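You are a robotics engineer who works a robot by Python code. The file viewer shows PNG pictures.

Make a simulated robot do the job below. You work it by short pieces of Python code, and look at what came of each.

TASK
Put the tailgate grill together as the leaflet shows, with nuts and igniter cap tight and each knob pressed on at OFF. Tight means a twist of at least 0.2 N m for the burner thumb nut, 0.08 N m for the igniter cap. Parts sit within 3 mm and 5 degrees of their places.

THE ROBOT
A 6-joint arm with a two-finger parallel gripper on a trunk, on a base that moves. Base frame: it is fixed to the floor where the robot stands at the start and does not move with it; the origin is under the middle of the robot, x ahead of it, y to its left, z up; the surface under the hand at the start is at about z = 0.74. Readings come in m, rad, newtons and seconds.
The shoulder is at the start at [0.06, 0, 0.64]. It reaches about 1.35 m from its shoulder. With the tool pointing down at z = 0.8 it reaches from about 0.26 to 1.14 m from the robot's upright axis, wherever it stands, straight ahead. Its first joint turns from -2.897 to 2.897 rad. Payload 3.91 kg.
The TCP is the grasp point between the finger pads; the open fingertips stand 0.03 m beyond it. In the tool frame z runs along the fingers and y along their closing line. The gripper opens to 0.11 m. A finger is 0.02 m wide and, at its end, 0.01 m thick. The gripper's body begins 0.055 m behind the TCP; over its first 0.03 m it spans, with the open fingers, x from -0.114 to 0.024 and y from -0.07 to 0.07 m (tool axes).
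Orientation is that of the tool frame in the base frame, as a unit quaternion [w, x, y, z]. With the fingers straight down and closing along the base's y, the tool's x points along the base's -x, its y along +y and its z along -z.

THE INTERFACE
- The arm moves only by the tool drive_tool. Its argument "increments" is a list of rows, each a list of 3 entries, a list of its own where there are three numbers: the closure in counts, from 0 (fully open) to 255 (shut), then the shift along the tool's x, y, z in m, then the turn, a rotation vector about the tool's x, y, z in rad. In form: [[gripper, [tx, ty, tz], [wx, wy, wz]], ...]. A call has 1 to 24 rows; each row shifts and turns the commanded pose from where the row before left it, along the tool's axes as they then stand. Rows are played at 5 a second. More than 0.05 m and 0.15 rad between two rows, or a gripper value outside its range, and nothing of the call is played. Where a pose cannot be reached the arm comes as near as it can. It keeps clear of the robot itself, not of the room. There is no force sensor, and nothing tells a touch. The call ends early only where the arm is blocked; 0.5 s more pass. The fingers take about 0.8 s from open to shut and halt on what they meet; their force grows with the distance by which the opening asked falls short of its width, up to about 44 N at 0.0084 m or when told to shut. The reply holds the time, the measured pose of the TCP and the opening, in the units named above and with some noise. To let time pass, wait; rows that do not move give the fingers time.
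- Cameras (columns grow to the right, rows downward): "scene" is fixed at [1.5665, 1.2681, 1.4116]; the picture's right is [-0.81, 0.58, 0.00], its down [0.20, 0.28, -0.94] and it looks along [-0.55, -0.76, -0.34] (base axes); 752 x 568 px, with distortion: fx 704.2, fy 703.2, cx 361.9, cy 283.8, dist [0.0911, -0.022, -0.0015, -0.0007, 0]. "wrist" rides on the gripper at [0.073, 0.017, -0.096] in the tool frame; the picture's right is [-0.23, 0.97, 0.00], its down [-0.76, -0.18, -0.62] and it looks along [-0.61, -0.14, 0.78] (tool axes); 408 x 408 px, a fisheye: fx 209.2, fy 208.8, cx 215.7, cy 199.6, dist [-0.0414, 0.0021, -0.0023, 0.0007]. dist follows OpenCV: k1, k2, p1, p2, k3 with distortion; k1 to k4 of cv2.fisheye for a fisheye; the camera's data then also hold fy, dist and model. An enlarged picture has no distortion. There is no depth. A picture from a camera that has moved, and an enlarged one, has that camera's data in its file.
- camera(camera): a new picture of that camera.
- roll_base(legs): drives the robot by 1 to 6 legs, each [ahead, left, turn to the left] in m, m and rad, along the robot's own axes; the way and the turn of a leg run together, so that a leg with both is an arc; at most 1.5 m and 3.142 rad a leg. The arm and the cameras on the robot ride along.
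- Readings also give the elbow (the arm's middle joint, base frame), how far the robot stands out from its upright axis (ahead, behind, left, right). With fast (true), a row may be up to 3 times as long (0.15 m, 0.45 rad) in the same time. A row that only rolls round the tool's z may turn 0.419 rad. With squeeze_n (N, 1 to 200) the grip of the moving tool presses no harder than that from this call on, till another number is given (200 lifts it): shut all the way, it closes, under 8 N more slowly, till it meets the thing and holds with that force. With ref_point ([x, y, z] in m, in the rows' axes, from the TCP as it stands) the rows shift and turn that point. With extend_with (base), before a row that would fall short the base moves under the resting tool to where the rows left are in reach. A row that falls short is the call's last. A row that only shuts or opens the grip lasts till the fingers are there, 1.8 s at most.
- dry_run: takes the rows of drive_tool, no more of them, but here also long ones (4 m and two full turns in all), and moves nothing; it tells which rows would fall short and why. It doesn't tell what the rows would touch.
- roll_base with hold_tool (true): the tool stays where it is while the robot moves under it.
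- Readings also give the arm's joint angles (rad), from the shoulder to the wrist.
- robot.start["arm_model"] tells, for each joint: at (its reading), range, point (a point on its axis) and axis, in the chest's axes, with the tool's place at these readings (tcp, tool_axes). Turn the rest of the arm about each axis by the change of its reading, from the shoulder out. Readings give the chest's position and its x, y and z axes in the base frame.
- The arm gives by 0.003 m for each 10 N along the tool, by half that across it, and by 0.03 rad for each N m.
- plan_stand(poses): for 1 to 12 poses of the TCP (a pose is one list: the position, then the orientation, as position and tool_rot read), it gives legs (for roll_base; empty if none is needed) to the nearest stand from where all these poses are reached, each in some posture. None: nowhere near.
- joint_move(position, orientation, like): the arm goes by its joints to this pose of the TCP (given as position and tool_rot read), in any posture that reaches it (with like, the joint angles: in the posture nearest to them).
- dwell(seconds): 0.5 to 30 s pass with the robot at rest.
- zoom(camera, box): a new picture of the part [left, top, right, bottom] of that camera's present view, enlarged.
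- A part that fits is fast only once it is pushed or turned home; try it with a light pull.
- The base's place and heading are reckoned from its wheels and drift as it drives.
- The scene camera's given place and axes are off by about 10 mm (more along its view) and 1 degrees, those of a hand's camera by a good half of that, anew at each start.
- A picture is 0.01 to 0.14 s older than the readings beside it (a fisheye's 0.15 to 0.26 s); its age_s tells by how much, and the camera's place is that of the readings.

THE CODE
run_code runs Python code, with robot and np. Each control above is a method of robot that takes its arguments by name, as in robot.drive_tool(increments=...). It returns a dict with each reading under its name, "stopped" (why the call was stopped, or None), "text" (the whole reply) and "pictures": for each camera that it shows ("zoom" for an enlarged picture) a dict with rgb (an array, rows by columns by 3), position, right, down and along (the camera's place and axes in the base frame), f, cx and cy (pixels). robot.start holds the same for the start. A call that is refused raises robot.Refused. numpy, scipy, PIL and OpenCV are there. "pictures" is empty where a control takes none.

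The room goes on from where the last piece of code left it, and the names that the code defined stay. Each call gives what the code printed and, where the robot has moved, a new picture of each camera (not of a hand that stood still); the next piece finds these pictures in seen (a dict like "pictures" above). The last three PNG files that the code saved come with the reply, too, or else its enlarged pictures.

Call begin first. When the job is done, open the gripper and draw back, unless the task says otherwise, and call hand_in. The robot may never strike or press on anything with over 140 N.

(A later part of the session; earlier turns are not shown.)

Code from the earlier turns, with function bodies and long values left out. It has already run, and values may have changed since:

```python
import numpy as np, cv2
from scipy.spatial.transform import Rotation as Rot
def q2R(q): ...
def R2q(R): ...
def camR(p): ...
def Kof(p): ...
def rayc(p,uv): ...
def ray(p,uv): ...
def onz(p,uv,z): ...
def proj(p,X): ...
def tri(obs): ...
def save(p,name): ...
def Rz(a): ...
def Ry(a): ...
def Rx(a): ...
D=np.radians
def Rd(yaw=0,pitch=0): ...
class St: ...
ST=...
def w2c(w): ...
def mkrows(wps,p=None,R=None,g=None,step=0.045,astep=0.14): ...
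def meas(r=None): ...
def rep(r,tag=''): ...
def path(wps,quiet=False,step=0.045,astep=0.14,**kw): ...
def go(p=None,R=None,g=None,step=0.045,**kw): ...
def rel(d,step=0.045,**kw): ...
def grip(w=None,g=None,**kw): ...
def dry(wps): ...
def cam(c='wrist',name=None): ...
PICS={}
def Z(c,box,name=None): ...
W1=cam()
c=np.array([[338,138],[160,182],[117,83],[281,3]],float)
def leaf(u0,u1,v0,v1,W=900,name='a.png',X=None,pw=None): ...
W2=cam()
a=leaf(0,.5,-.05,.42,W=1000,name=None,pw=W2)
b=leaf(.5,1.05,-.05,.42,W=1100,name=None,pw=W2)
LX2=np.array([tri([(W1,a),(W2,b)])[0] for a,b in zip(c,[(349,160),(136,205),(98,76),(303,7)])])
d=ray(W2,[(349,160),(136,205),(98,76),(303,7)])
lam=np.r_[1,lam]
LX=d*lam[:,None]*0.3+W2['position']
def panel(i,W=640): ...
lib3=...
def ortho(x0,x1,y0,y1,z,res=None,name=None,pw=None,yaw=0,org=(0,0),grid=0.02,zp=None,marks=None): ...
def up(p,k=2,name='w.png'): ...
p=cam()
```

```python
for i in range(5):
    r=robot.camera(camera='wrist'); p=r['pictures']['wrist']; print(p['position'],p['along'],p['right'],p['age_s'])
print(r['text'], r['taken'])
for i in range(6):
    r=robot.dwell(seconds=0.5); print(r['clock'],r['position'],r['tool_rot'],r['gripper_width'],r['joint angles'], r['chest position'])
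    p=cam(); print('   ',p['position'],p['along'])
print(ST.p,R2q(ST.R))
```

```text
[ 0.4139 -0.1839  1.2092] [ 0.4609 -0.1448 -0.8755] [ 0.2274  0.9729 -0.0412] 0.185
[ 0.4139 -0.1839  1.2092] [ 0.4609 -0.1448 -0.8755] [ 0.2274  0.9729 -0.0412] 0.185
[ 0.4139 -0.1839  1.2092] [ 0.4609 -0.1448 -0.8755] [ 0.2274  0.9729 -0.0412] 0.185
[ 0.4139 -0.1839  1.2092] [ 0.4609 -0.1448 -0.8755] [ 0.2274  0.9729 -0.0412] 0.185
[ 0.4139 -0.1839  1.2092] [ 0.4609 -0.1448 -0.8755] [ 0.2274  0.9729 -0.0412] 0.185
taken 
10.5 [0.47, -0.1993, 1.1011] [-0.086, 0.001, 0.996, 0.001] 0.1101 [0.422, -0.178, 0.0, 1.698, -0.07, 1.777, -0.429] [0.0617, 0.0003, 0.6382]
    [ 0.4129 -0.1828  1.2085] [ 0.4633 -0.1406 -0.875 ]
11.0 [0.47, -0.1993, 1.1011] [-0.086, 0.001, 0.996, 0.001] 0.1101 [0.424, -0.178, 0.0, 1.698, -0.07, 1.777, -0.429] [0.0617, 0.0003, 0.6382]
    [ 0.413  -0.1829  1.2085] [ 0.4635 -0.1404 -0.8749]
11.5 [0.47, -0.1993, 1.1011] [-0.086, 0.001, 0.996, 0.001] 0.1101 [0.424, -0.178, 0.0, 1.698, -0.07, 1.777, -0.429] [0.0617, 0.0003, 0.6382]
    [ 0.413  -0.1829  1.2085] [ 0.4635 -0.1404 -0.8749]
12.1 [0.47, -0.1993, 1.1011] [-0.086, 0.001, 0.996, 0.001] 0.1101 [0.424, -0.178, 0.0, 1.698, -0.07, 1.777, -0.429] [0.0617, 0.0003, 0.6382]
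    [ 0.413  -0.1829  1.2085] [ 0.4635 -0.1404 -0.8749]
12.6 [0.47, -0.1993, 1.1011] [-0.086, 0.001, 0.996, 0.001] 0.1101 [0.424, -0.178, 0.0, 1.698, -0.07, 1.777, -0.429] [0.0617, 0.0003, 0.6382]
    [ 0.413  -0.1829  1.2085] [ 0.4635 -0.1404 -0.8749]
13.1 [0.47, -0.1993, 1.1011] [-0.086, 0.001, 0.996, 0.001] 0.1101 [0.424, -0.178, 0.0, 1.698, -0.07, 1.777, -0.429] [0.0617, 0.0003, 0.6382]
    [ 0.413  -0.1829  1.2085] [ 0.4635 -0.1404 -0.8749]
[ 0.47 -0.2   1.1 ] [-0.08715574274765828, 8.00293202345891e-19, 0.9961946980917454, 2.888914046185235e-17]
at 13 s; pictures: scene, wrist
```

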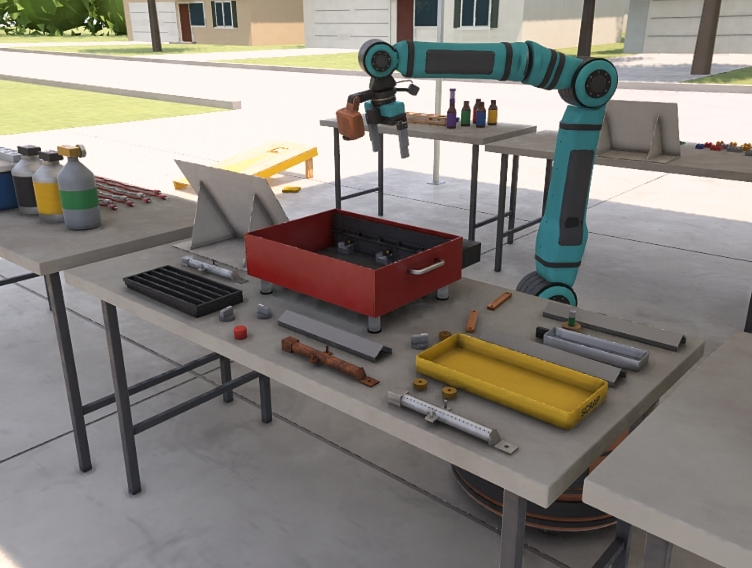

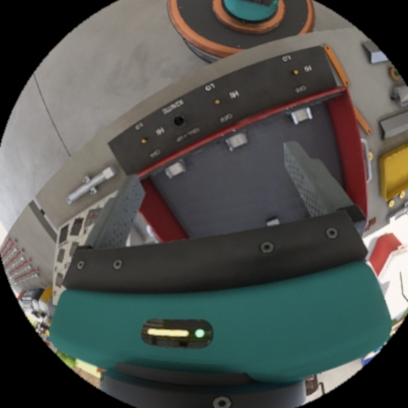

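```python
lib4=r'''
def settle(t=0.6):
    r=robot.dwell(seconds=t); ST.last=r; return r
def zat(X,half=34,pw=None,name=None):
    pw=pw or cam(); u,v=proj(pw,X)
    u=np.clip(u,half,408-half); v=np.clip(v,half,408-half)
    return Z('wrist',[u-half,v-half,u+half,v+half],name)
CT=np.array([0.073,0.017,-0.096])
def view(X,dist,R,ang=20):
    # TCP so that X lies at 'dist' from the camera, 'ang' degrees off the tool's z toward the TCP
    d=np.array([-np.sin(D(ang))*0.974,-np.sin(D(ang))*0.227,np.cos(D(ang))])
    return np.array(X)-R@(CT+d*dist)
'''
open('lib4.py','w').write(lib4); exec(lib4)
C=np.array([0.425,-0.235,0.84])
CAL=[]
poses=[(12,-10,0,.30,20),(12,-25,0,.28,25),(12,10,0,.30,15),(50,-10,0,.28,20),(95,-10,0,.28,22),(-30,-10,0,.28,20),(-70,-10,0,.28,22),(12,-10,22,.28,20),(12,-10,-22,.28,20),(12,0,0,.24,15),(12,-10,0,.40,20)]
for yaw,pit,rol,dist,ang in poses:
    R=Rz(D(yaw))@Rx(D(rol))@Rd(0,pit); P=view(C,dist,R,ang); print(P, end=' ')
    assert P[2]>0.96
    go(P,R); r=settle(1.0); pw=cam()
    zs=[zat(C+Rz(D(12.5))@np.array([0,dy,0]),half=40,pw=pw) for dy in (0.05,-0.04,-0.10,0.19)]
    CAL.append(dict(r=r,pw=pw,zs=zs))
save(np.vstack([np.hstack([c['zs'][k]['rgb'] for c in CAL[:4]]) for k in range(3)]),'a.png')
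```

```text
[ 0.4293 -0.2276  1.0278]  t=14.0 p [ 0.429  -0.2272  1.0282] err mm [-0.3  0.4  0.4] rot err deg [ 0.34  0.07 -0.16] w 0.1101 
[ 0.4507 -0.2195  1.0008]  t=16.0 p [ 0.4497 -0.2198  1.002 ] err mm [-1.  -0.3  1.2] rot err deg [ 0.08 -0.13 -0.02] w 0.1101 
[ 0.3894 -0.2419  1.0304]  t=19.3 p [ 0.3888 -0.2416  1.0322] err mm [-0.6  0.3  1.8] rot err deg [-0.03  0.19 -0.02] w 0.1101 
[ 0.4272 -0.225   1.0081]  t=22.2 p [ 0.4273 -0.2251  1.0101] err mm [ 0.1 -0.1  2. ] rot err deg [ 0.03 -0.11 -0.  ] w 0.1101 
[ 0.4182 -0.2359  1.0062]  t=25.6 p [ 0.4185 -0.2362  1.007 ] err mm [ 0.3 -0.3  0.8] rot err deg [0.01 0.03 0.04] w 0.1101 
[ 0.4352 -0.2354  1.0081]  t=30.4 p [ 0.436  -0.2358  1.01  ] err mm [ 0.8 -0.4  1.9] rot err deg [ 0.1   0.19 -0.03] w 0.1101 
[ 0.4313 -0.2324  1.0062]  t=33.1 p [ 0.4318 -0.2322  1.0083] err mm [0.5 0.2 2.1] rot err deg [-0.08  0.28  0.06] w 0.1101 
[ 0.446  -0.2904  0.9976]  t=36.9 p [ 0.4474 -0.2906  0.9994] err mm [ 1.4 -0.2  1.8] rot err deg [ 0.36 -0.06 -0.02] w 0.1101 
[ 0.4198 -0.1672  0.9941]  t=39.6 p [ 0.4201 -0.1672  0.9973] err mm [0.3 0.  3.2] rot err deg [ 0.14 -0.12  0.05] w 0.1101 
[ 0.4378 -0.2352  0.9758]  t=42.0 p [ 0.4371 -0.2349  0.9779] err mm [-0.7  0.3  2.1] rot err deg [ 0.13 -0.1   0.06] w 0.1101 
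[ 0.4116 -0.2235  1.1261]  t=44.3 p [ 0.4118 -0.2237  1.128 ] err mm [ 0.2 -0.2  1.9] rot err deg [ 0.02 -0.08 -0.02] w 0.1101
at 45 s; pictures: scene, wrist, a.png
```

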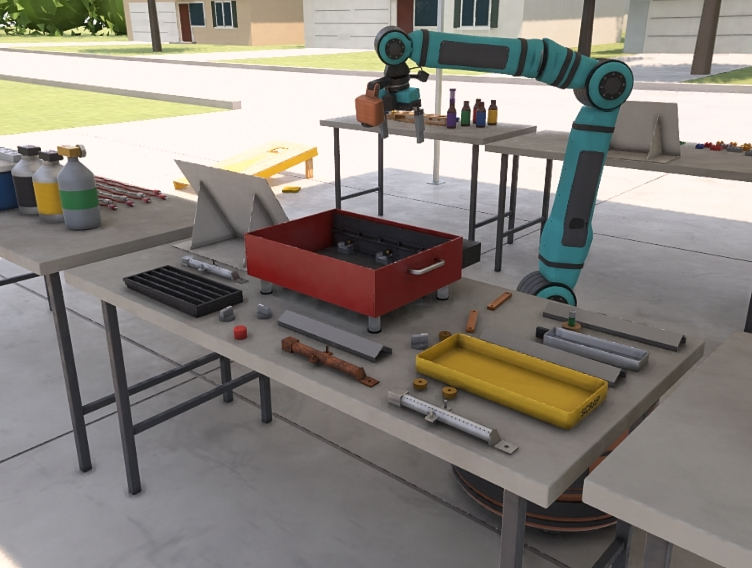

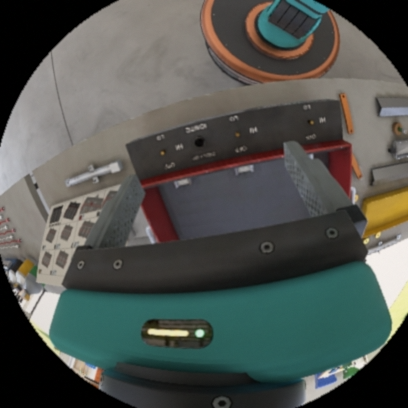

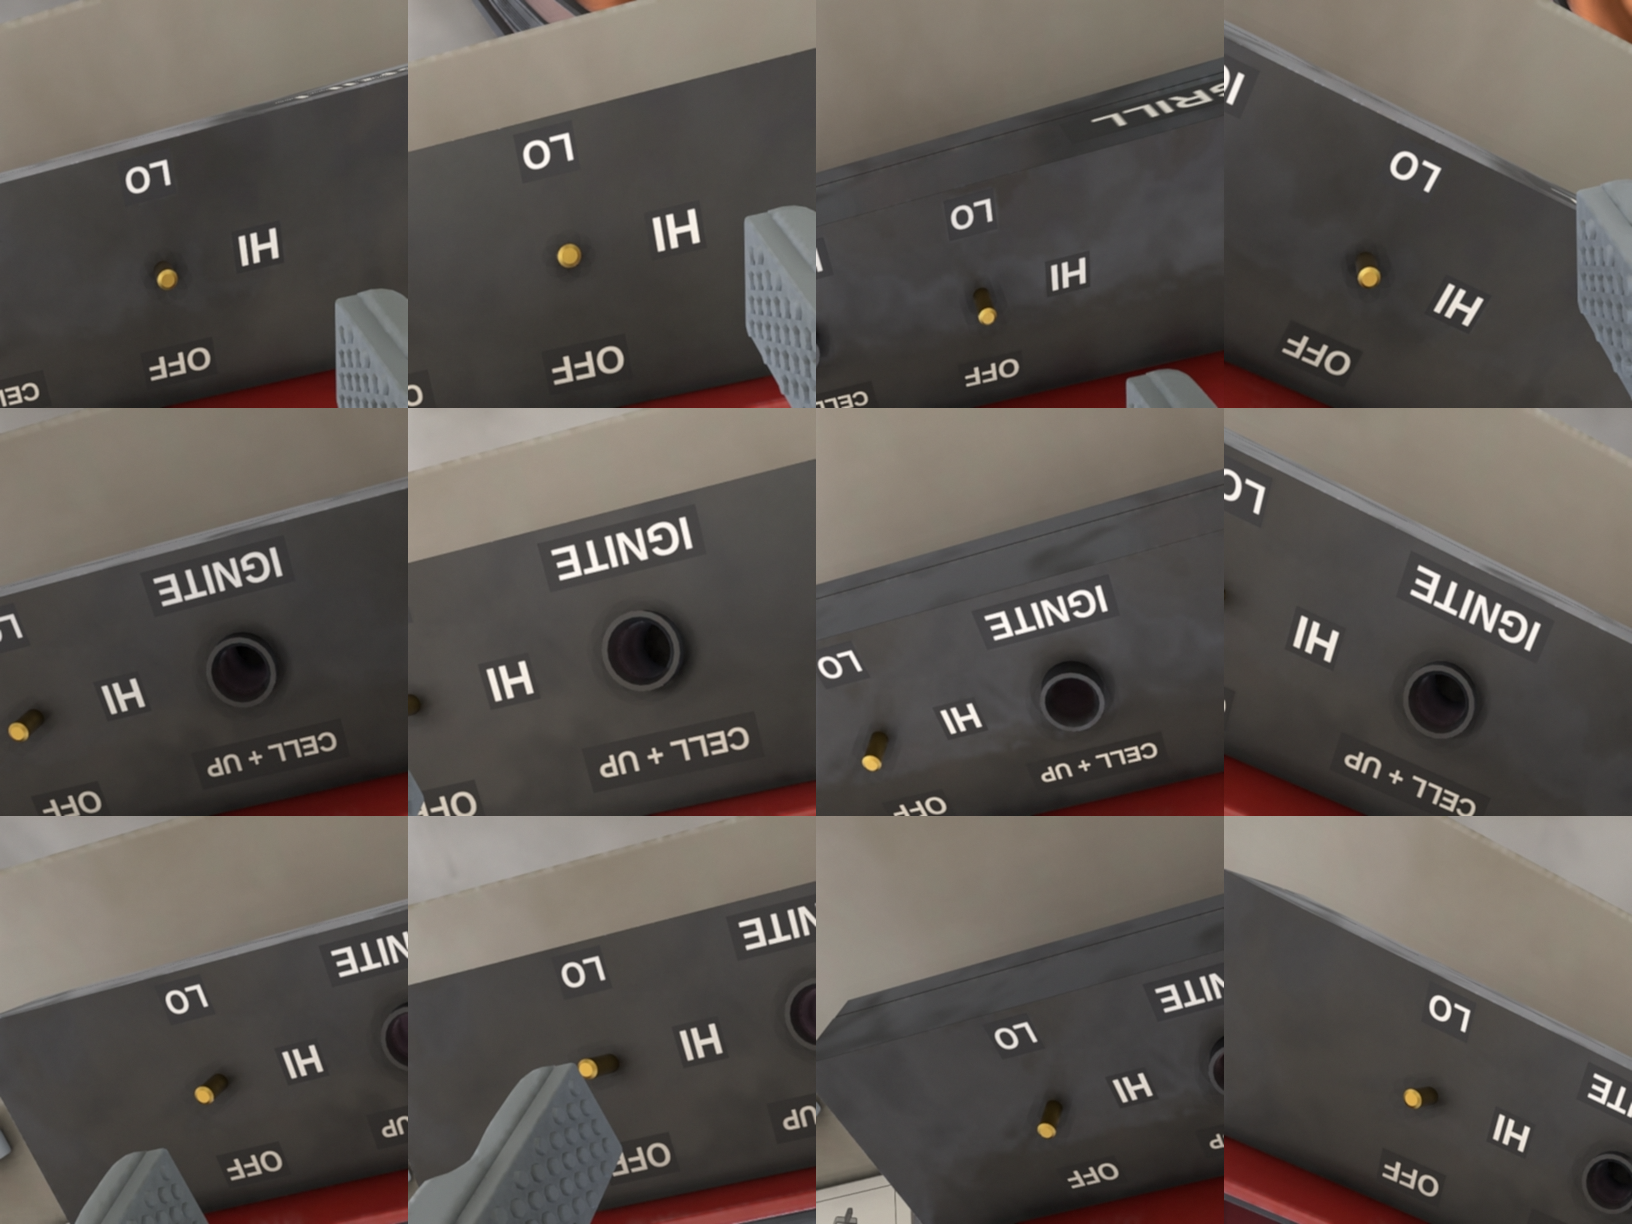

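```python
X,e=tri([(CAL[0]['zs'][0],(148,177)),(CAL[1]['zs'][0],(548-408,151)),(CAL[2]['zs'][0],(972-816,214)),(CAL[3]['zs'][0],(1415-1224,171))]); print(X,e)
zp=X[2]
feat=[(0,(148,177)),(0,(259,247)),(0,(180,363)),(1,(218,576-408)),(1,(272,754-408)),(1,(123,695-408)),(2,(186,999-816)),(2,(254,1165-816))]
F=[onz(CAL[0]['zs'][k],uv,zp) for k,uv in feat]
ex=Rz(D(12.5))[:,1]
F+= [F[0]+ex*0.14,F[1]+ex*0.14,F[2]+ex*0.14]
def patch(z,X,h,res=0.0002):
    n=int(h/res); g=np.arange(-n,n+1)*res; xx,yy=np.meshgrid(g,g)
    P=np.stack([X[0]+xx,X[1]+yy,np.full_like(xx,X[2])],-1)
    m=proj(z,P.reshape(-1,3)).reshape(*xx.shape,2).astype(np.float32)
    return cv2.remap(cv2.cvtColor(z['rgb'],cv2.COLOR_RGB2GRAY),m[...,0],m[...,1],cv2.INTER_CUBIC).astype(np.float32)
def best(c,X):
    b=None
    for z in c['zs']:
        uv=proj(z,X); m=min(uv[0],uv[1],z['rgb'].shape[1]-uv[0],z['rgb'].shape[0]-uv[1])
        if b is None or m>b[0]: b=(m,z)
    return b
OBS=[]
for j,X in enumerate(F):
    ref=CAL[0] if j<8 else CAL[10]
    T=patch(best(ref,X)[1],X,0.012)
    row=[]
    for i,c in enumerate(CAL):
        m,z=best(c,X)
        if m<35: row.append('-'); continue
        I=patch(z,X,0.024); s=cv2.matchTemplate(I,T,cv2.TM_CCOEFF_NORMED); _,mx,_,(u,v)=cv2.minMaxLoc(s)
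        if mx<0.8 or min(u,v)==0 or max(u,v)==len(s)-1: row.append('x'); continue
        du=0.5*(s[v,u-1]-s[v,u+1])/(s[v,u-1]-2*s[v,u]+s[v,u+1]); dv=0.5*(s[v-1,u]-s[v+1,u])/(s[v-1,u]-2*s[v,u]+s[v+1,u])
        n=(len(s)-1)/2; Xi=X+np.array([u+du-n,v+dv-n,0])*0.0002
        d=(Xi-z['position'])@camR(z); OBS.append((i,j,d/np.linalg.norm(d))); row.append('%.1f,%.1f'%tuple((Xi-X)[:2]*1000))
    print(j,row)
from scipy.optimize import least_squares
def resid(x):
    dR=Rot.from_rotvec(x[:3]).as_matrix(); dt=x[3:6]; P=x[6:].reshape(-1,3); out=[]
    for i,j,d in OBS:
        pw=CAL[i]['pw']; Rc=camR(pw); o=pw['position']+Rc@dt; v=(P[j]-o)@(Rc@dR); out.append(np.cross(v,d))
    return np.concatenate(out)*1000
x0=np.r_[np.zeros(6),np.array(F).ravel()]
sol=least_squares(resid,x0,loss='soft_l1',f_scale=0.5); x=sol.x
print(np.degrees(x[:3]),x[3:6]*1000, np.sqrt(np.mean(resid(x)**2))); print(x[6:].reshape(-1,3))
rr=resid(x).reshape(-1,3)
for i in range(len(CAL)): print(i,np.mean([r for r,o in zip(rr,OBS) if o[0]==i],0),np.std([r for r,o in zip(rr,OBS) if o[0]==i],0))
```

```text
[ 0.3962 -0.2013  0.8661] [0.9, 1.3, 1.0, 2.9]
0 ['-0.0,-0.0', '-0.2,0.3', '0.3,0.9', '3.8,-0.4', '6.8,2.3', '-4.0,1.6', '-4.7,5.7', '-0.8,-3.0', '0.3,-0.1', '-1.1,-0.3', '0.6,0.5']
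1 ['-0.0,-0.0', '-0.2,0.4', '0.3,0.8', '4.0,-0.1', '6.7,2.4', '-4.1,1.6', '-4.8,5.6', '-1.0,-3.4', '0.4,0.1', '-1.2,-0.6', '0.7,0.7']
2 ['0.0,0.0', '-0.2,0.4', '0.3,0.9', '4.3,-0.2', '6.6,2.4', '-4.2,1.6', '-5.0,5.7', '-1.5,-3.2', '-', '-', '0.8,0.6']
3 ['0.0,0.0', '-0.3,0.3', '0.1,1.0', '3.9,-0.8', '6.6,2.6', '-4.1,1.7', '-4.8,5.9', '-1.1,-2.1', '0.5,-0.6', '-1.4,0.2', '0.6,0.3']
4 ['0.0,0.0', '-0.3,0.3', '-0.1,1.0', '4.1,-0.7', '6.3,2.6', '-4.3,1.7', '-5.1,6.0', '-1.8,-2.3', '0.7,-0.6', '-', '0.8,0.4']
5 ['0.0,0.0', '-0.2,0.3', '-0.0,1.2', '4.0,-0.8', '6.3,3.0', '-4.3,1.8', '-5.0,6.1', '-1.6,-1.6', '0.7,-0.8', '-1.7,0.5', '0.6,0.2']
6 ['-0.0,-0.0', '-0.3,0.3', '0.0,1.4', '3.9,-0.8', '6.5,3.3', '-4.2,1.8', '-4.8,6.1', '-1.4,-1.2', '0.6,-1.0', '-1.6,0.7', '0.5,0.2']
7 ['0.0,0.0', '-0.2,0.3', '-0.2,1.3', '4.2,-0.8', '5.9,3.1', '-4.4,1.9', '-5.2,6.2', '-2.2,-1.4', '1.0,-1.0', '-', '0.7,0.2']
8 ['-0.4,-1.2', '-0.7,-0.9', '-0.2,-0.9', 'x', 'x', '-4.4,0.1', '-5.0,4.0', '-0.7,-6.2', '-0.5,-0.6', '-1.4,-3.0', '0.0,-0.0']
9 ['-0.5,-1.4', '-0.9,-1.0', '-0.4,-1.2', 'x', 'x', '-4.6,-0.2', '-', '-1.1,-6.9', '-0.5,-0.6', '-1.6,-3.5', '0.0,-0.0']
10 ['-0.7,-1.2', '-1.0,-0.8', '-0.7,-1.0', 'x', 'x', '-5.0,-0.1', '-5.6,3.8', '-1.8,-6.4', '-0.5,-0.5', '-', '0.0,0.0']
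[ 0.4305 -0.3361 -0.1883] [ 7.7637  4.0442 -2.6009] 0.46166186762180556
[[ 0.3959 -0.1955  0.8644]
 [ 0.4165 -0.1601  0.8645]
 [ 0.4533 -0.1825  0.8644]
 [ 0.4124 -0.2637  0.8646]
 [ 0.4669 -0.2507  0.8648]
 [ 0.4474 -0.2965  0.8647]
 [ 0.4271 -0.3319  0.8648]
 [ 0.4848 -0.3189  0.865 ]
 [ 0.3646 -0.0579  0.8652]
 [ 0.385  -0.023   0.865 ]
 [ 0.4215 -0.0452  0.8652]]
0 [-0.1828  0.1416  0.0447] [0.0701 0.1416 0.0712]
1 [-0.0439  0.5321  0.0986] [0.0865 0.2387 0.0729]
2 [-0.486   1.0227  0.4495] [0.1648 0.3645 0.1858]
3 [-0.0093 -0.7732 -0.2539] [0.2282 0.3736 0.1826]
4 [0.4308 0.0568 0.0638] [0.1981 0.0644 0.0862]
5 [ 0.1055 -0.3149 -0.1138] [0.1151 0.1764 0.0819]
6 [-0.1106 -0.0329 -0.0115] [0.294  0.0892 0.0615]
7 [ 0.7003 -1.0567 -0.5241] [0.1583 0.3305 0.5219]
8 [-0.4461 -0.1902  0.0668] [0.126  0.0951 0.2382]
9 [0.6892 0.3392 0.066 ] [0.1308 0.2453 0.3634]
10 [-0.0231  0.0541  0.0245] [0.0572 0.0959 0.0239]
at 45 s; pictures: none, as the robot has not moved
```

```python
HE=x[:6].copy()
lib5=r'''
def fix(p):
    if p.get('fixed'): return p
    Rc=camR(p); p['raw']=(np.array(p['position']),Rc.copy())
    p['position']=np.array(p['position'])+Rc@HE[3:6]; Rn=Rc@Rot.from_rotvec(HE[:3]).as_matrix()
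    p['right'],p['down'],p['along']=Rn.T; p['fixed']=True
    p['tcp'],p['R']=meas()
    return p
def cam(c='wrist',name=None):
    p=robot.camera(camera=c)['pictures'][c]
    if c=='wrist': fix(p)
    if name: save(p,name)
    return p
def Z(c,box,name=None):
    p=robot.zoom(camera=c,box=[int(round(b)) for b in box])['pictures']['zoom']
    if c=='wrist': fix(p)
    if name: save(p,name+'.png'); PICS[name]=p
    return p
def G2W(v): return GO+Rz(D(GY))@np.array(v,float)
def W2G(v): return (np.array(v,float)-GO)@Rz(D(GY))
def gortho(x0,x1,y0,y1,z,**kw): return ortho(x0,x1,y0,y1,z,yaw=GY,org=GO[:2],**kw)
def look(X,dist,R,ang=20,t=0.8):
    go(view(X,dist,R,ang),R); settle(t); return cam()
'''
open('lib5.py','w').write(lib5); exec(lib5)
for c in CAL:
    fix(c['pw']); [fix(z) for z in c['zs']]
stem,e=tri([(CAL[0]['zs'][0],(167,279)),(CAL[1]['zs'][0],(569-408,255)),(CAL[2]['zs'][0],(987-816,316)),(CAL[3]['zs'][0],(1369-1224,277))]); print(stem,e)
GO=np.array([stem[0],stem[1],0]); GY=12.85
pw=look(G2W([0.2,0,0.82]),0.36,Rd(GY,-12),ang=15); V1=pw
up(pw)
gortho(0.0,0.4,-0.24,0.24,0.82,name='a',pw=pw);
```

```text
[ 0.4232 -0.1892  0.8802] [0.2, 0.3, 0.8, 0.9]
 t=47.0 p [ 0.6504 -0.1331  1.0734] err mm [-1.  -0.2  3.5] rot err deg [0.2  0.04 0.06] w 0.1101
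at 48 s; pictures: scene, wrist, w.png, a.png
```

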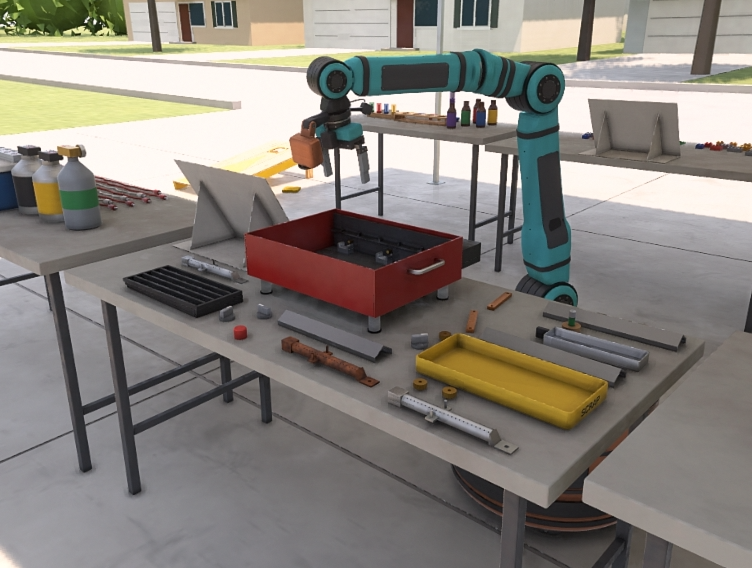

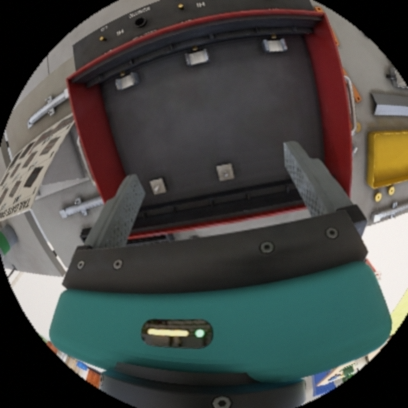

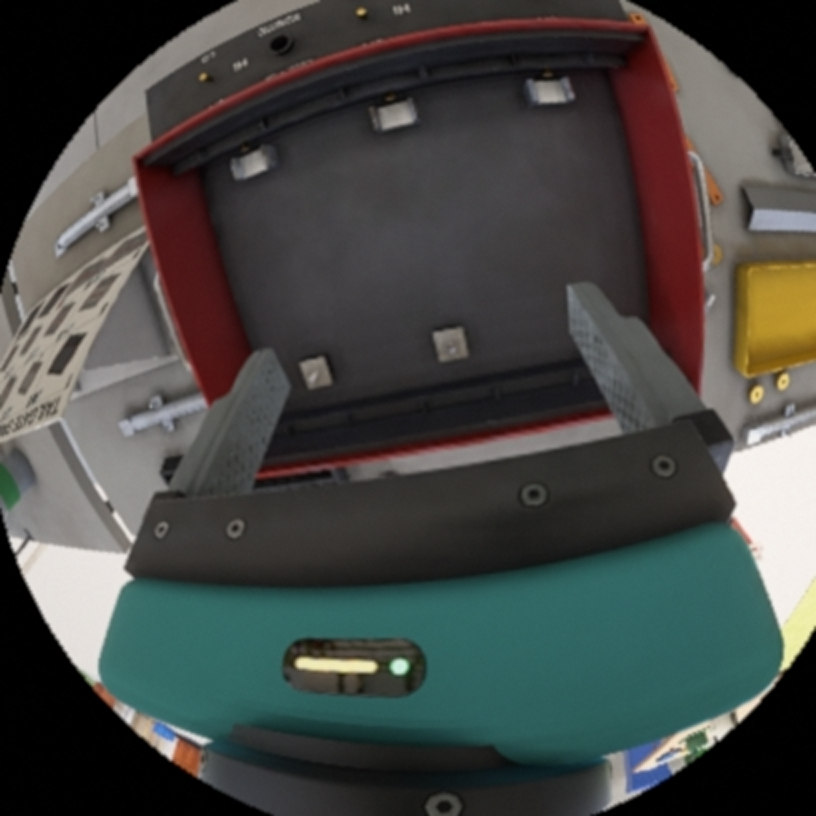

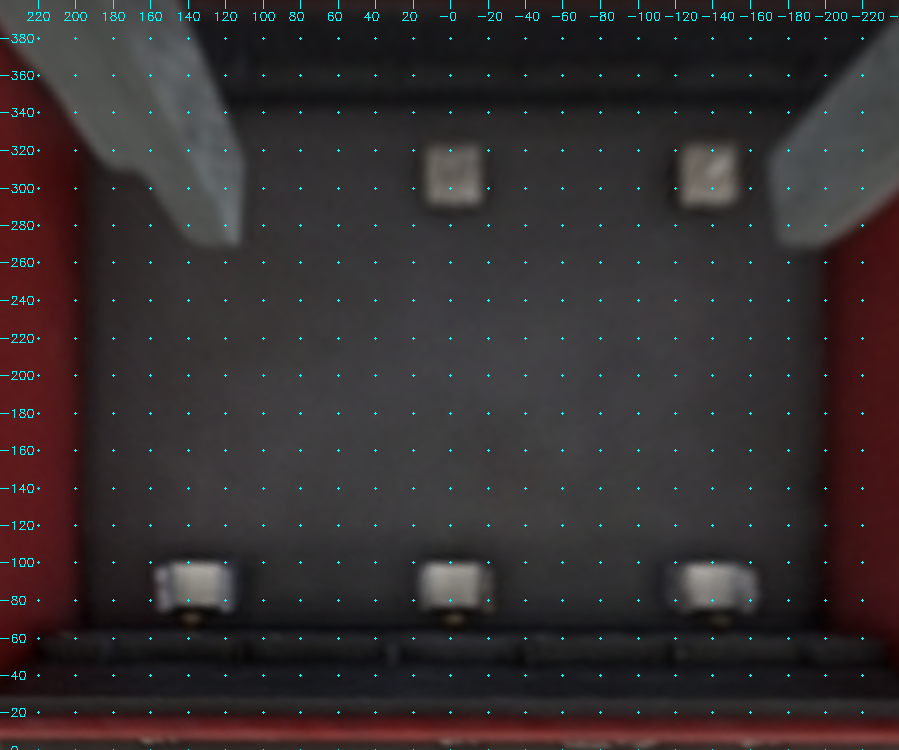

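```python
lib6=r'''
def gam(im,g=0.6): return (255*(im/255.)**g).astype(np.uint8)
def mont(ps,name='a',cols=None,k=1.5,g=1.0):
    ims=[cv2.resize(gam(p['rgb'] if isinstance(p,dict) else p,g),(int(408*k),int(408*k)),interpolation=cv2.INTER_CUBIC) for p in ps]
    cols=cols or min(len(ims),2)
    for im in ims:
        for t in range(0,408,50):
            u=int((t+.5)*k); cv2.line(im,(u,0),(u,6),(0,255,255),1); cv2.line(im,(0,u),(6,u),(0,255,255),1)
    while len(ims)%cols: ims.append(np.zeros_like(ims[0]))
    save(np.vstack([np.hstack(ims[i:i+cols]) for i in range(0,len(ims),cols)]),name+'.png')
    global MON
    if 'MON' not in globals(): MON={}
    MON[name]=(ps,cols,k)
def mp(name,u,v):
    ps,cols,k=MON[name]; s=int(408*k); i=int(v//s)*cols+int(u//s); p=ps[i]
    h,w=p['rgb'].shape[:2]
    return p,((u%s+.5)/s*w-.5,(v%s+.5)/s*h-.5)
def mtri(name,*uvs,g=True):
    X,e=tri([mp(name,*uv) for uv in uvs]); print('W',X,'G',W2G(X),e); return X
def monz(name,u,v,z):
    X=onz(*mp(name,u,v),z); print('W',X,'G',W2G(X)); return X
'''
open('lib6.py','w').write(lib6); exec(lib6)
cr=G2W([0.085,0,0.82]); sd=G2W([0.305,0,0.82])
zs=[];zs2=[]
go(G2W([0.19,0.0,0.99]),Rd(GY,-25)); settle(.8); pw=cam(); zs.append(zat(cr,40,pw)); zs2.append(zat(sd,40,pw))
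go(G2W([0.26,0.0,0.98]),Rd(GY,0)); settle(.8); pw=cam(); zs.append(zat(cr,40,pw)); zs2.append(zat(sd,40,pw))
go(G2W([0.2,-0.07,0.98]),Rd(GY+80,0)); settle(.8); pw=cam(); zs.append(zat(cr,40,pw)); zs2.append(zat(sd,40,pw))
go(G2W([0.2,0.07,0.98]),Rd(GY-80,0)); settle(.8); pw=cam(); zs.append(zat(cr,40,pw)); zs2.append(zat(sd,40,pw))
mont(zs,'a',g=.7); mont(zs2,'b',g=.7)
```

```text
t=49.0 p [ 0.6067 -0.1473  0.9922] err mm [-1.7 -0.3  2.2] rot err deg [-0.1   0.1  -0.01] w 0.1101 
 t=51.2 p [ 0.6763 -0.1302  0.9829] err mm [-0.4  1.2  2.9] rot err deg [-0.04  0.34  0.12] w 0.1101 
 t=54.6 p [ 0.634  -0.2134  0.9823] err mm [ 0.2 -0.4  2.3] rot err deg [0.24 0.09 0.07] w 0.1101 
 t=59.9 p [ 0.6036 -0.075   0.9815] err mm [1.  1.5 1.5] rot err deg [ 0.13  0.19 -0.01] w 0.1101
at 61 s; pictures: scene, wrist, a.png, b.png
```

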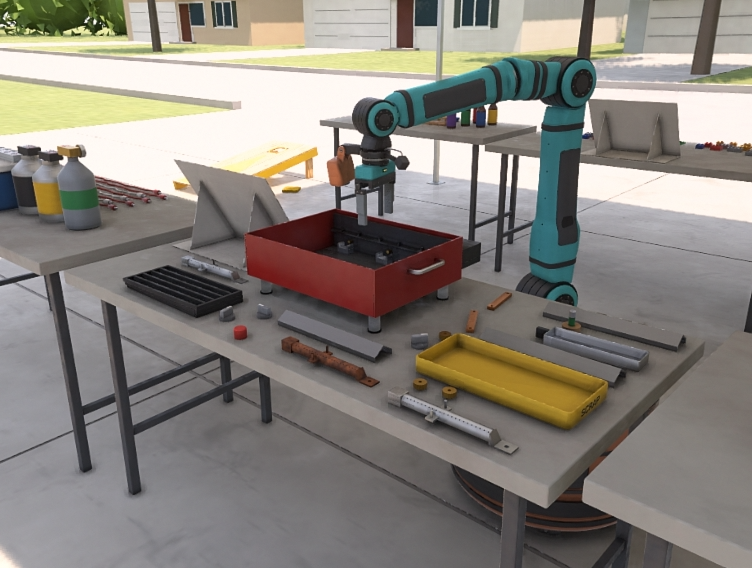

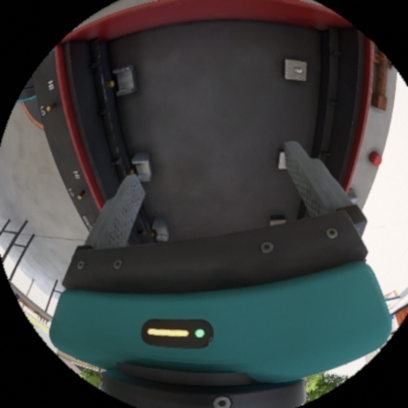

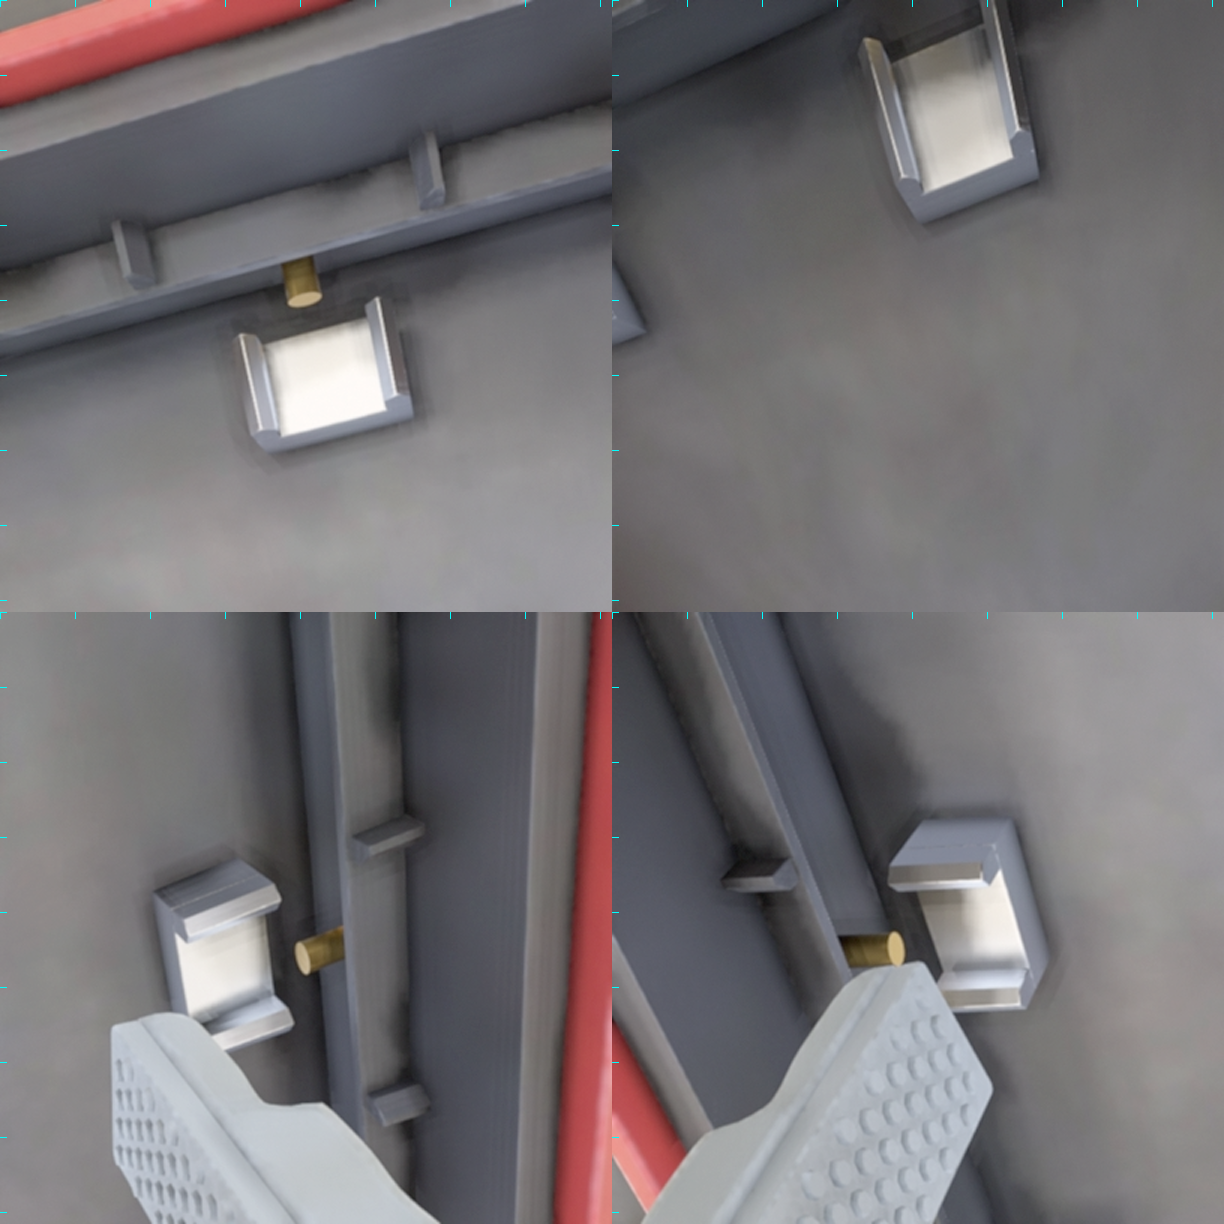

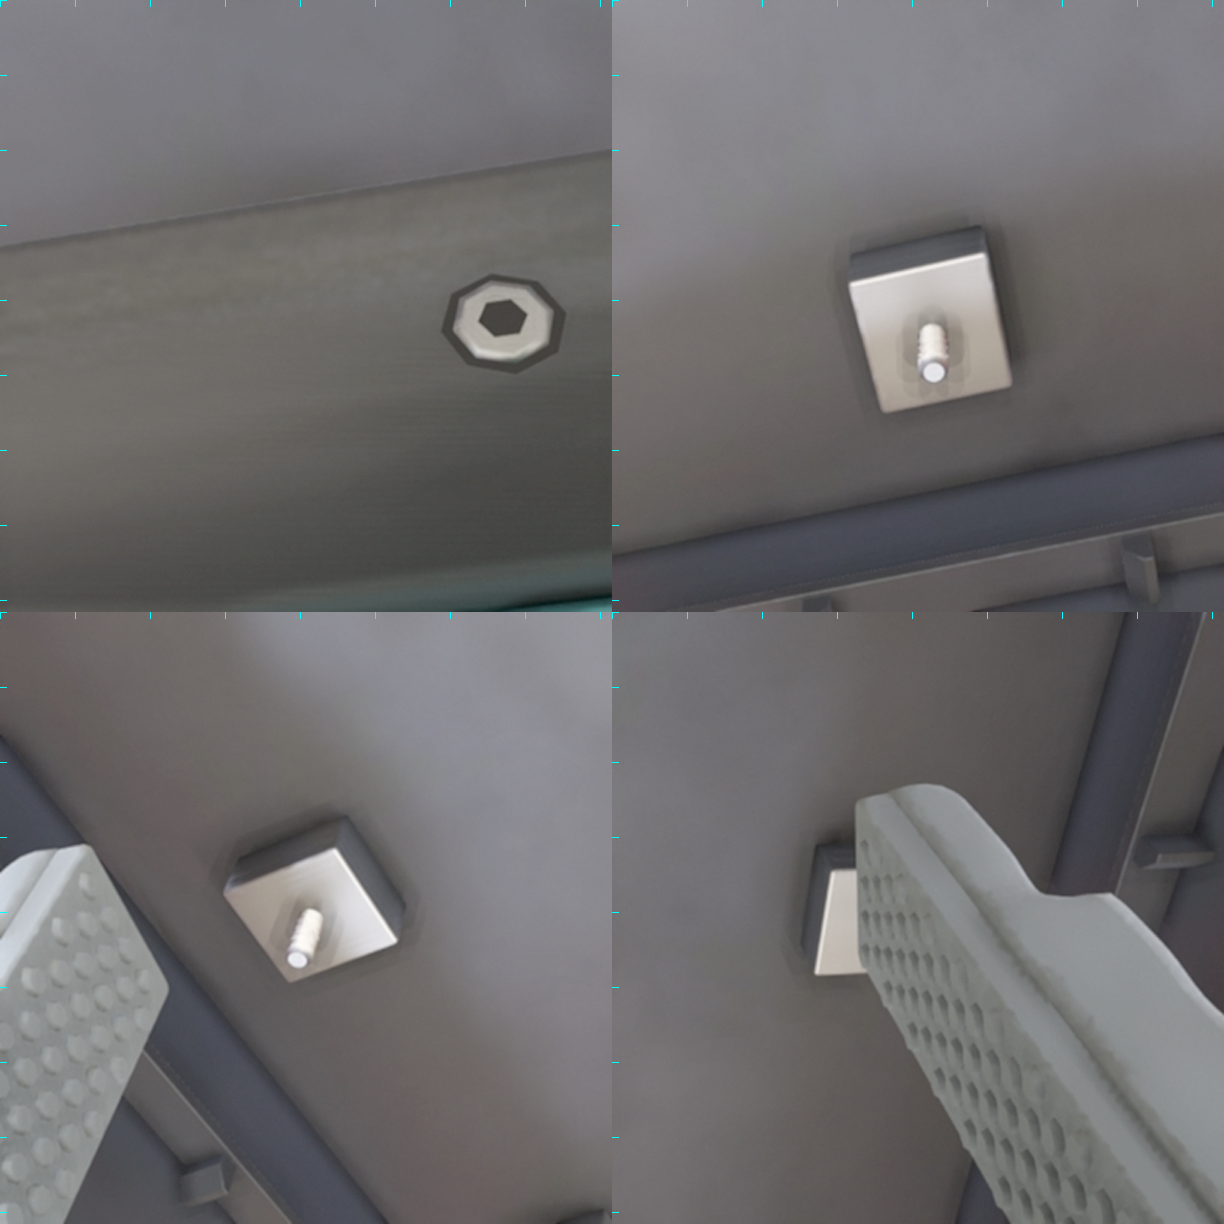

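```python
print('nozzle'); mtri('a',(305,298),(304,957),(896,949))
print('cradle floor rear right'); mtri('a',(281,435),(925,192))
print('cradle floor rear left'); mtri('a',(386,408),(1011,157),(176,934))
print('cradle floor front left'); mtri('a',(367,319),(984,25),)
print('cradle floor front right'); mtri('a',(263,346),(891,64),(918,892))
print('cradle base rear right'); mtri('a',(270,452),(922,222),(1013,820))
print('cradle base rear left'); mtri('a',(413,416),(1038,178),(155,891))
print('cheek top rear right'); mtri('a',(263,431),(908,179),(987,877))
print('stud'); mtri('b',(933,372),(297,960))
print('pad'); mtri('b',(850,284),(337,849),); mtri('b',(985,253),(224,891)); mtri('b',(884,412),(398,941),(816,974)) ; mtri('b',(1011,385),(290,982))
print('peg L'); mtri('a',(431,199),(358,845))
print('peg R'); mtri('a',(136,277),(381,1112),(785,876))
```

```text
nozzle
W [ 0.4939 -0.1729  0.8228] G [0.0726 0.0002 0.8228] [0.5, 0.3, 0.8]
cradle floor rear right
W [ 0.5225 -0.1788  0.815 ] G [ 0.0991 -0.012   0.815 ] [1.1, 1.1]
cradle floor rear left
W [ 0.502  -0.1589  0.7575] G [0.0836 0.0121 0.7575] [2.1, 3.8, 1.8]
cradle floor front left
W [ 0.4976 -0.1575  0.8183] G [0.0796 0.0144 0.8183] [1.0, 1.0]
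cradle floor front right
W [ 0.4824 -0.1937  0.7623] G [ 0.0567 -0.0175  0.7623] [6.0, 0.8, 5.5]
cradle base rear right
W [ 0.4939 -0.204   0.6928] G [ 0.0656 -0.0301  0.6928] [10.1, 1.9, 10.2]
cradle base rear left
W [ 0.4917 -0.1546  0.7041] G [0.0745 0.0186 0.7041] [3.1, 5.4, 2.4]
cheek top rear right
W [ 0.4988 -0.1967  0.7442] G [ 0.0721 -0.0242  0.7442] [8.7, 1.3, 8.4]
stud
W [ 0.7274 -0.1183  0.8265] G [0.3123 0.0015 0.8265] [0.2, 0.2]
pad
W [ 0.7162 -0.1346  0.8098] G [ 0.2978 -0.0119  0.8098] [0.0, 0.0]
W [ 0.7433 -0.1086  0.7732] G [0.33   0.0074 0.7732] [17.7, 17.7]
W [ 0.7091 -0.1252  0.841 ] G [ 0.2929 -0.0012  0.841 ] [17.0, 9.4, 8.1]
W [ 0.7385 -0.1018  0.8099] G [0.3269 0.0151 0.8099] [0.3, 0.3]
peg L
W [ 0.421  -0.152   0.6854] G [0.0061 0.0367 0.6854] [2.3, 2.3]
peg R
W [ 0.4965 -0.1638  0.8693] G [0.0771 0.0085 0.8693] [36.2, 8.5, 30.7]
at 61 s; pictures: none, as the robot has not moved
```

```python
ims=[gam(gortho(0.03,0.12,-0.045,0.045,0.811,zp=z,pw=pw,res=0.00015,grid=0.01),.7) for z in zs]
save(np.vstack([np.hstack(ims[:2]),np.hstack(ims[2:])]),'a.png')
go(G2W([0.2,0.15,1.05]),Rd(GY,-10))
go([0.45,0.30,1.05],Rd(GY,-12)); settle(.8); pw=cam(); VL1=pw
gortho(-0.2,0.2,0.2,0.85,0.745,name='b',pw=pw,grid=0.05)
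go([0.75,0.30,1.05],Rd(GY,-12)); settle(.8); pw=cam(); VL2=pw
gortho(0.1,0.6,0.05,0.8,0.745,name='c',pw=pw,grid=0.05);
```

```text
t=63.4 p [0.5851 0.0017 1.0517] err mm [0.3 0.2 1.7] rot err deg [ 0.06  0.17 -0.06] w 0.1101 
 t=66.1 p [0.4491 0.3007 1.0522] err mm [-0.9  0.7  2.2] rot err deg [0.22 0.04 0.29] w 0.1101 
 t=68.9 p [0.7501 0.3017 1.0535] err mm [0.1 1.7 3.5] rot err deg [0.22 0.04 0.29] w 0.1101
at 70 s; pictures: scene, wrist, a.png, b.png, c.png
```

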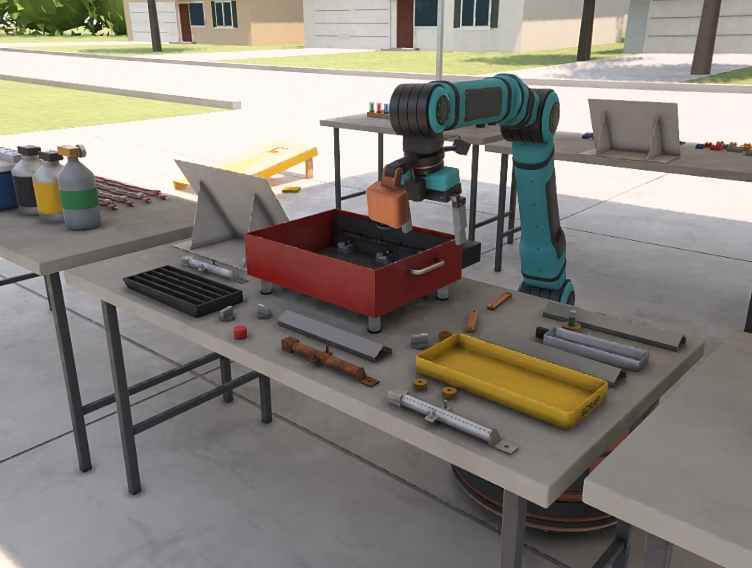

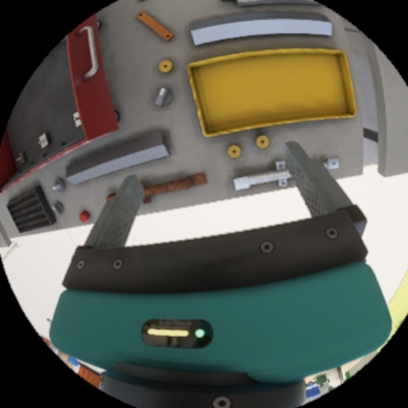

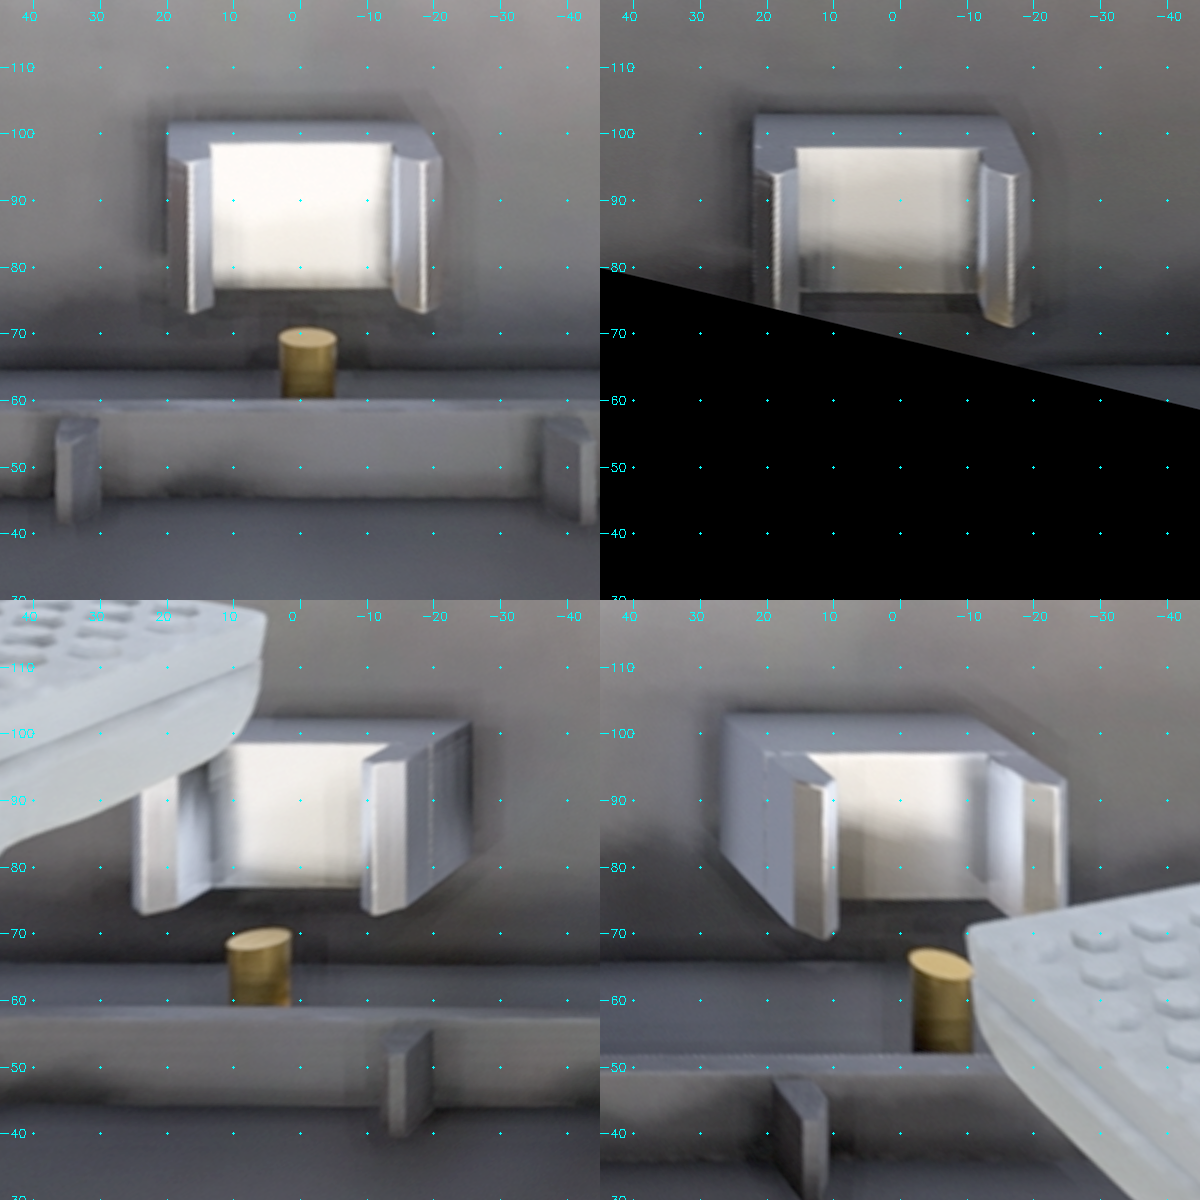

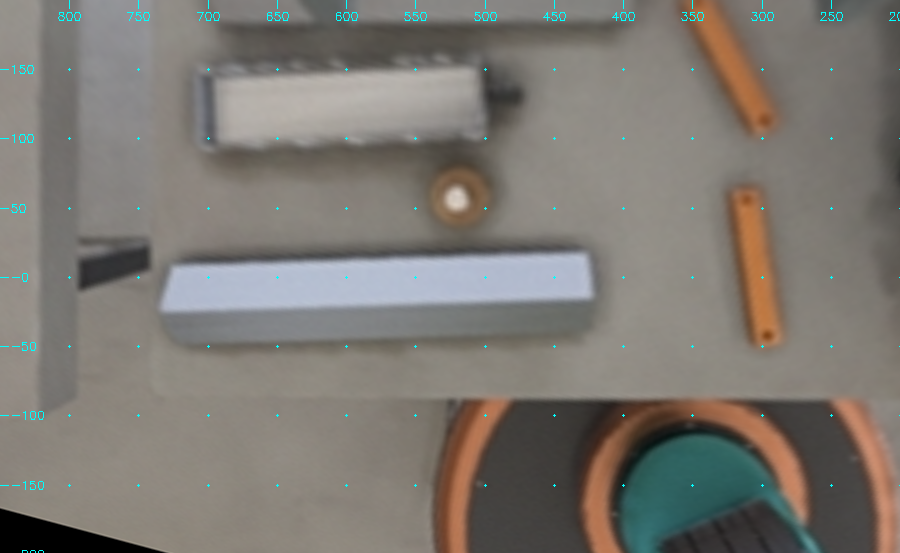

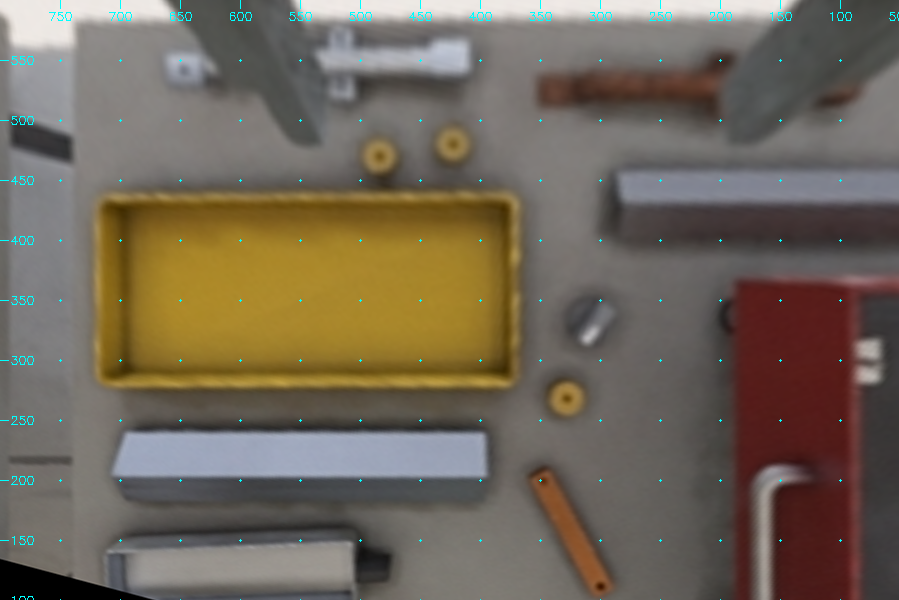

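```python
print(W2G([0,0,0]))
for P,R in [(G2W([-0.13,0,0.84]),Rd(GY,50)),(G2W([-0.13,0,0.80]),Rd(GY,60)),(G2W([-0.29,0,0.78]),Rd(GY,0))]:
    dry([(G2W([0.0,0.0,1.05]),Rd(GY,0)),(np.r_[P[:2],1.0],R),(P,R)])
z=Z('scene',[530,290,670,390],'a')
print(ST.last['text'])
```

```text
[-0.3705  0.2786  0.    ]
every row is in reach
would fall short: row 3 (row 3: joint 3 at its end (1 is at the shoulder); short by 0.054 m and 0.0 rad; no clear posture reaches the last pose from here; it does with the base 0.071 m ahead and 0.071 to the left; it does with the tool turned by [0.052, 0.209, 0.157] rad about the base axes; with extend_with the robot looks for a place from which the rows are in reach)
every row is in reach
clock: 69.7
position: [0.7509, 0.3005, 1.0528]
tool_rot: [-0.104, -0.114, 0.988, -0.01]
gripper_width: 0.1101
joint angles: [-0.401, 0.347, 0.0, 1.169, 0.04, 1.824, 0.18]
elbow: [0.2861, 0.0948, 1.1801]
robot x, y, heading: [0.0015, -0.0007, 0.004]
stands out: [0.899, 0.305, 0.375, 0.305]
chest position: [0.0622, 0.0014, 0.6394]
chest axes: [[1.0, 0.0, -0.0043], [0.0, 1.0, -0.0014], [0.0043, 0.0014, 1.0]]
at 70 s; pictures: scene, wrist, a.png
```

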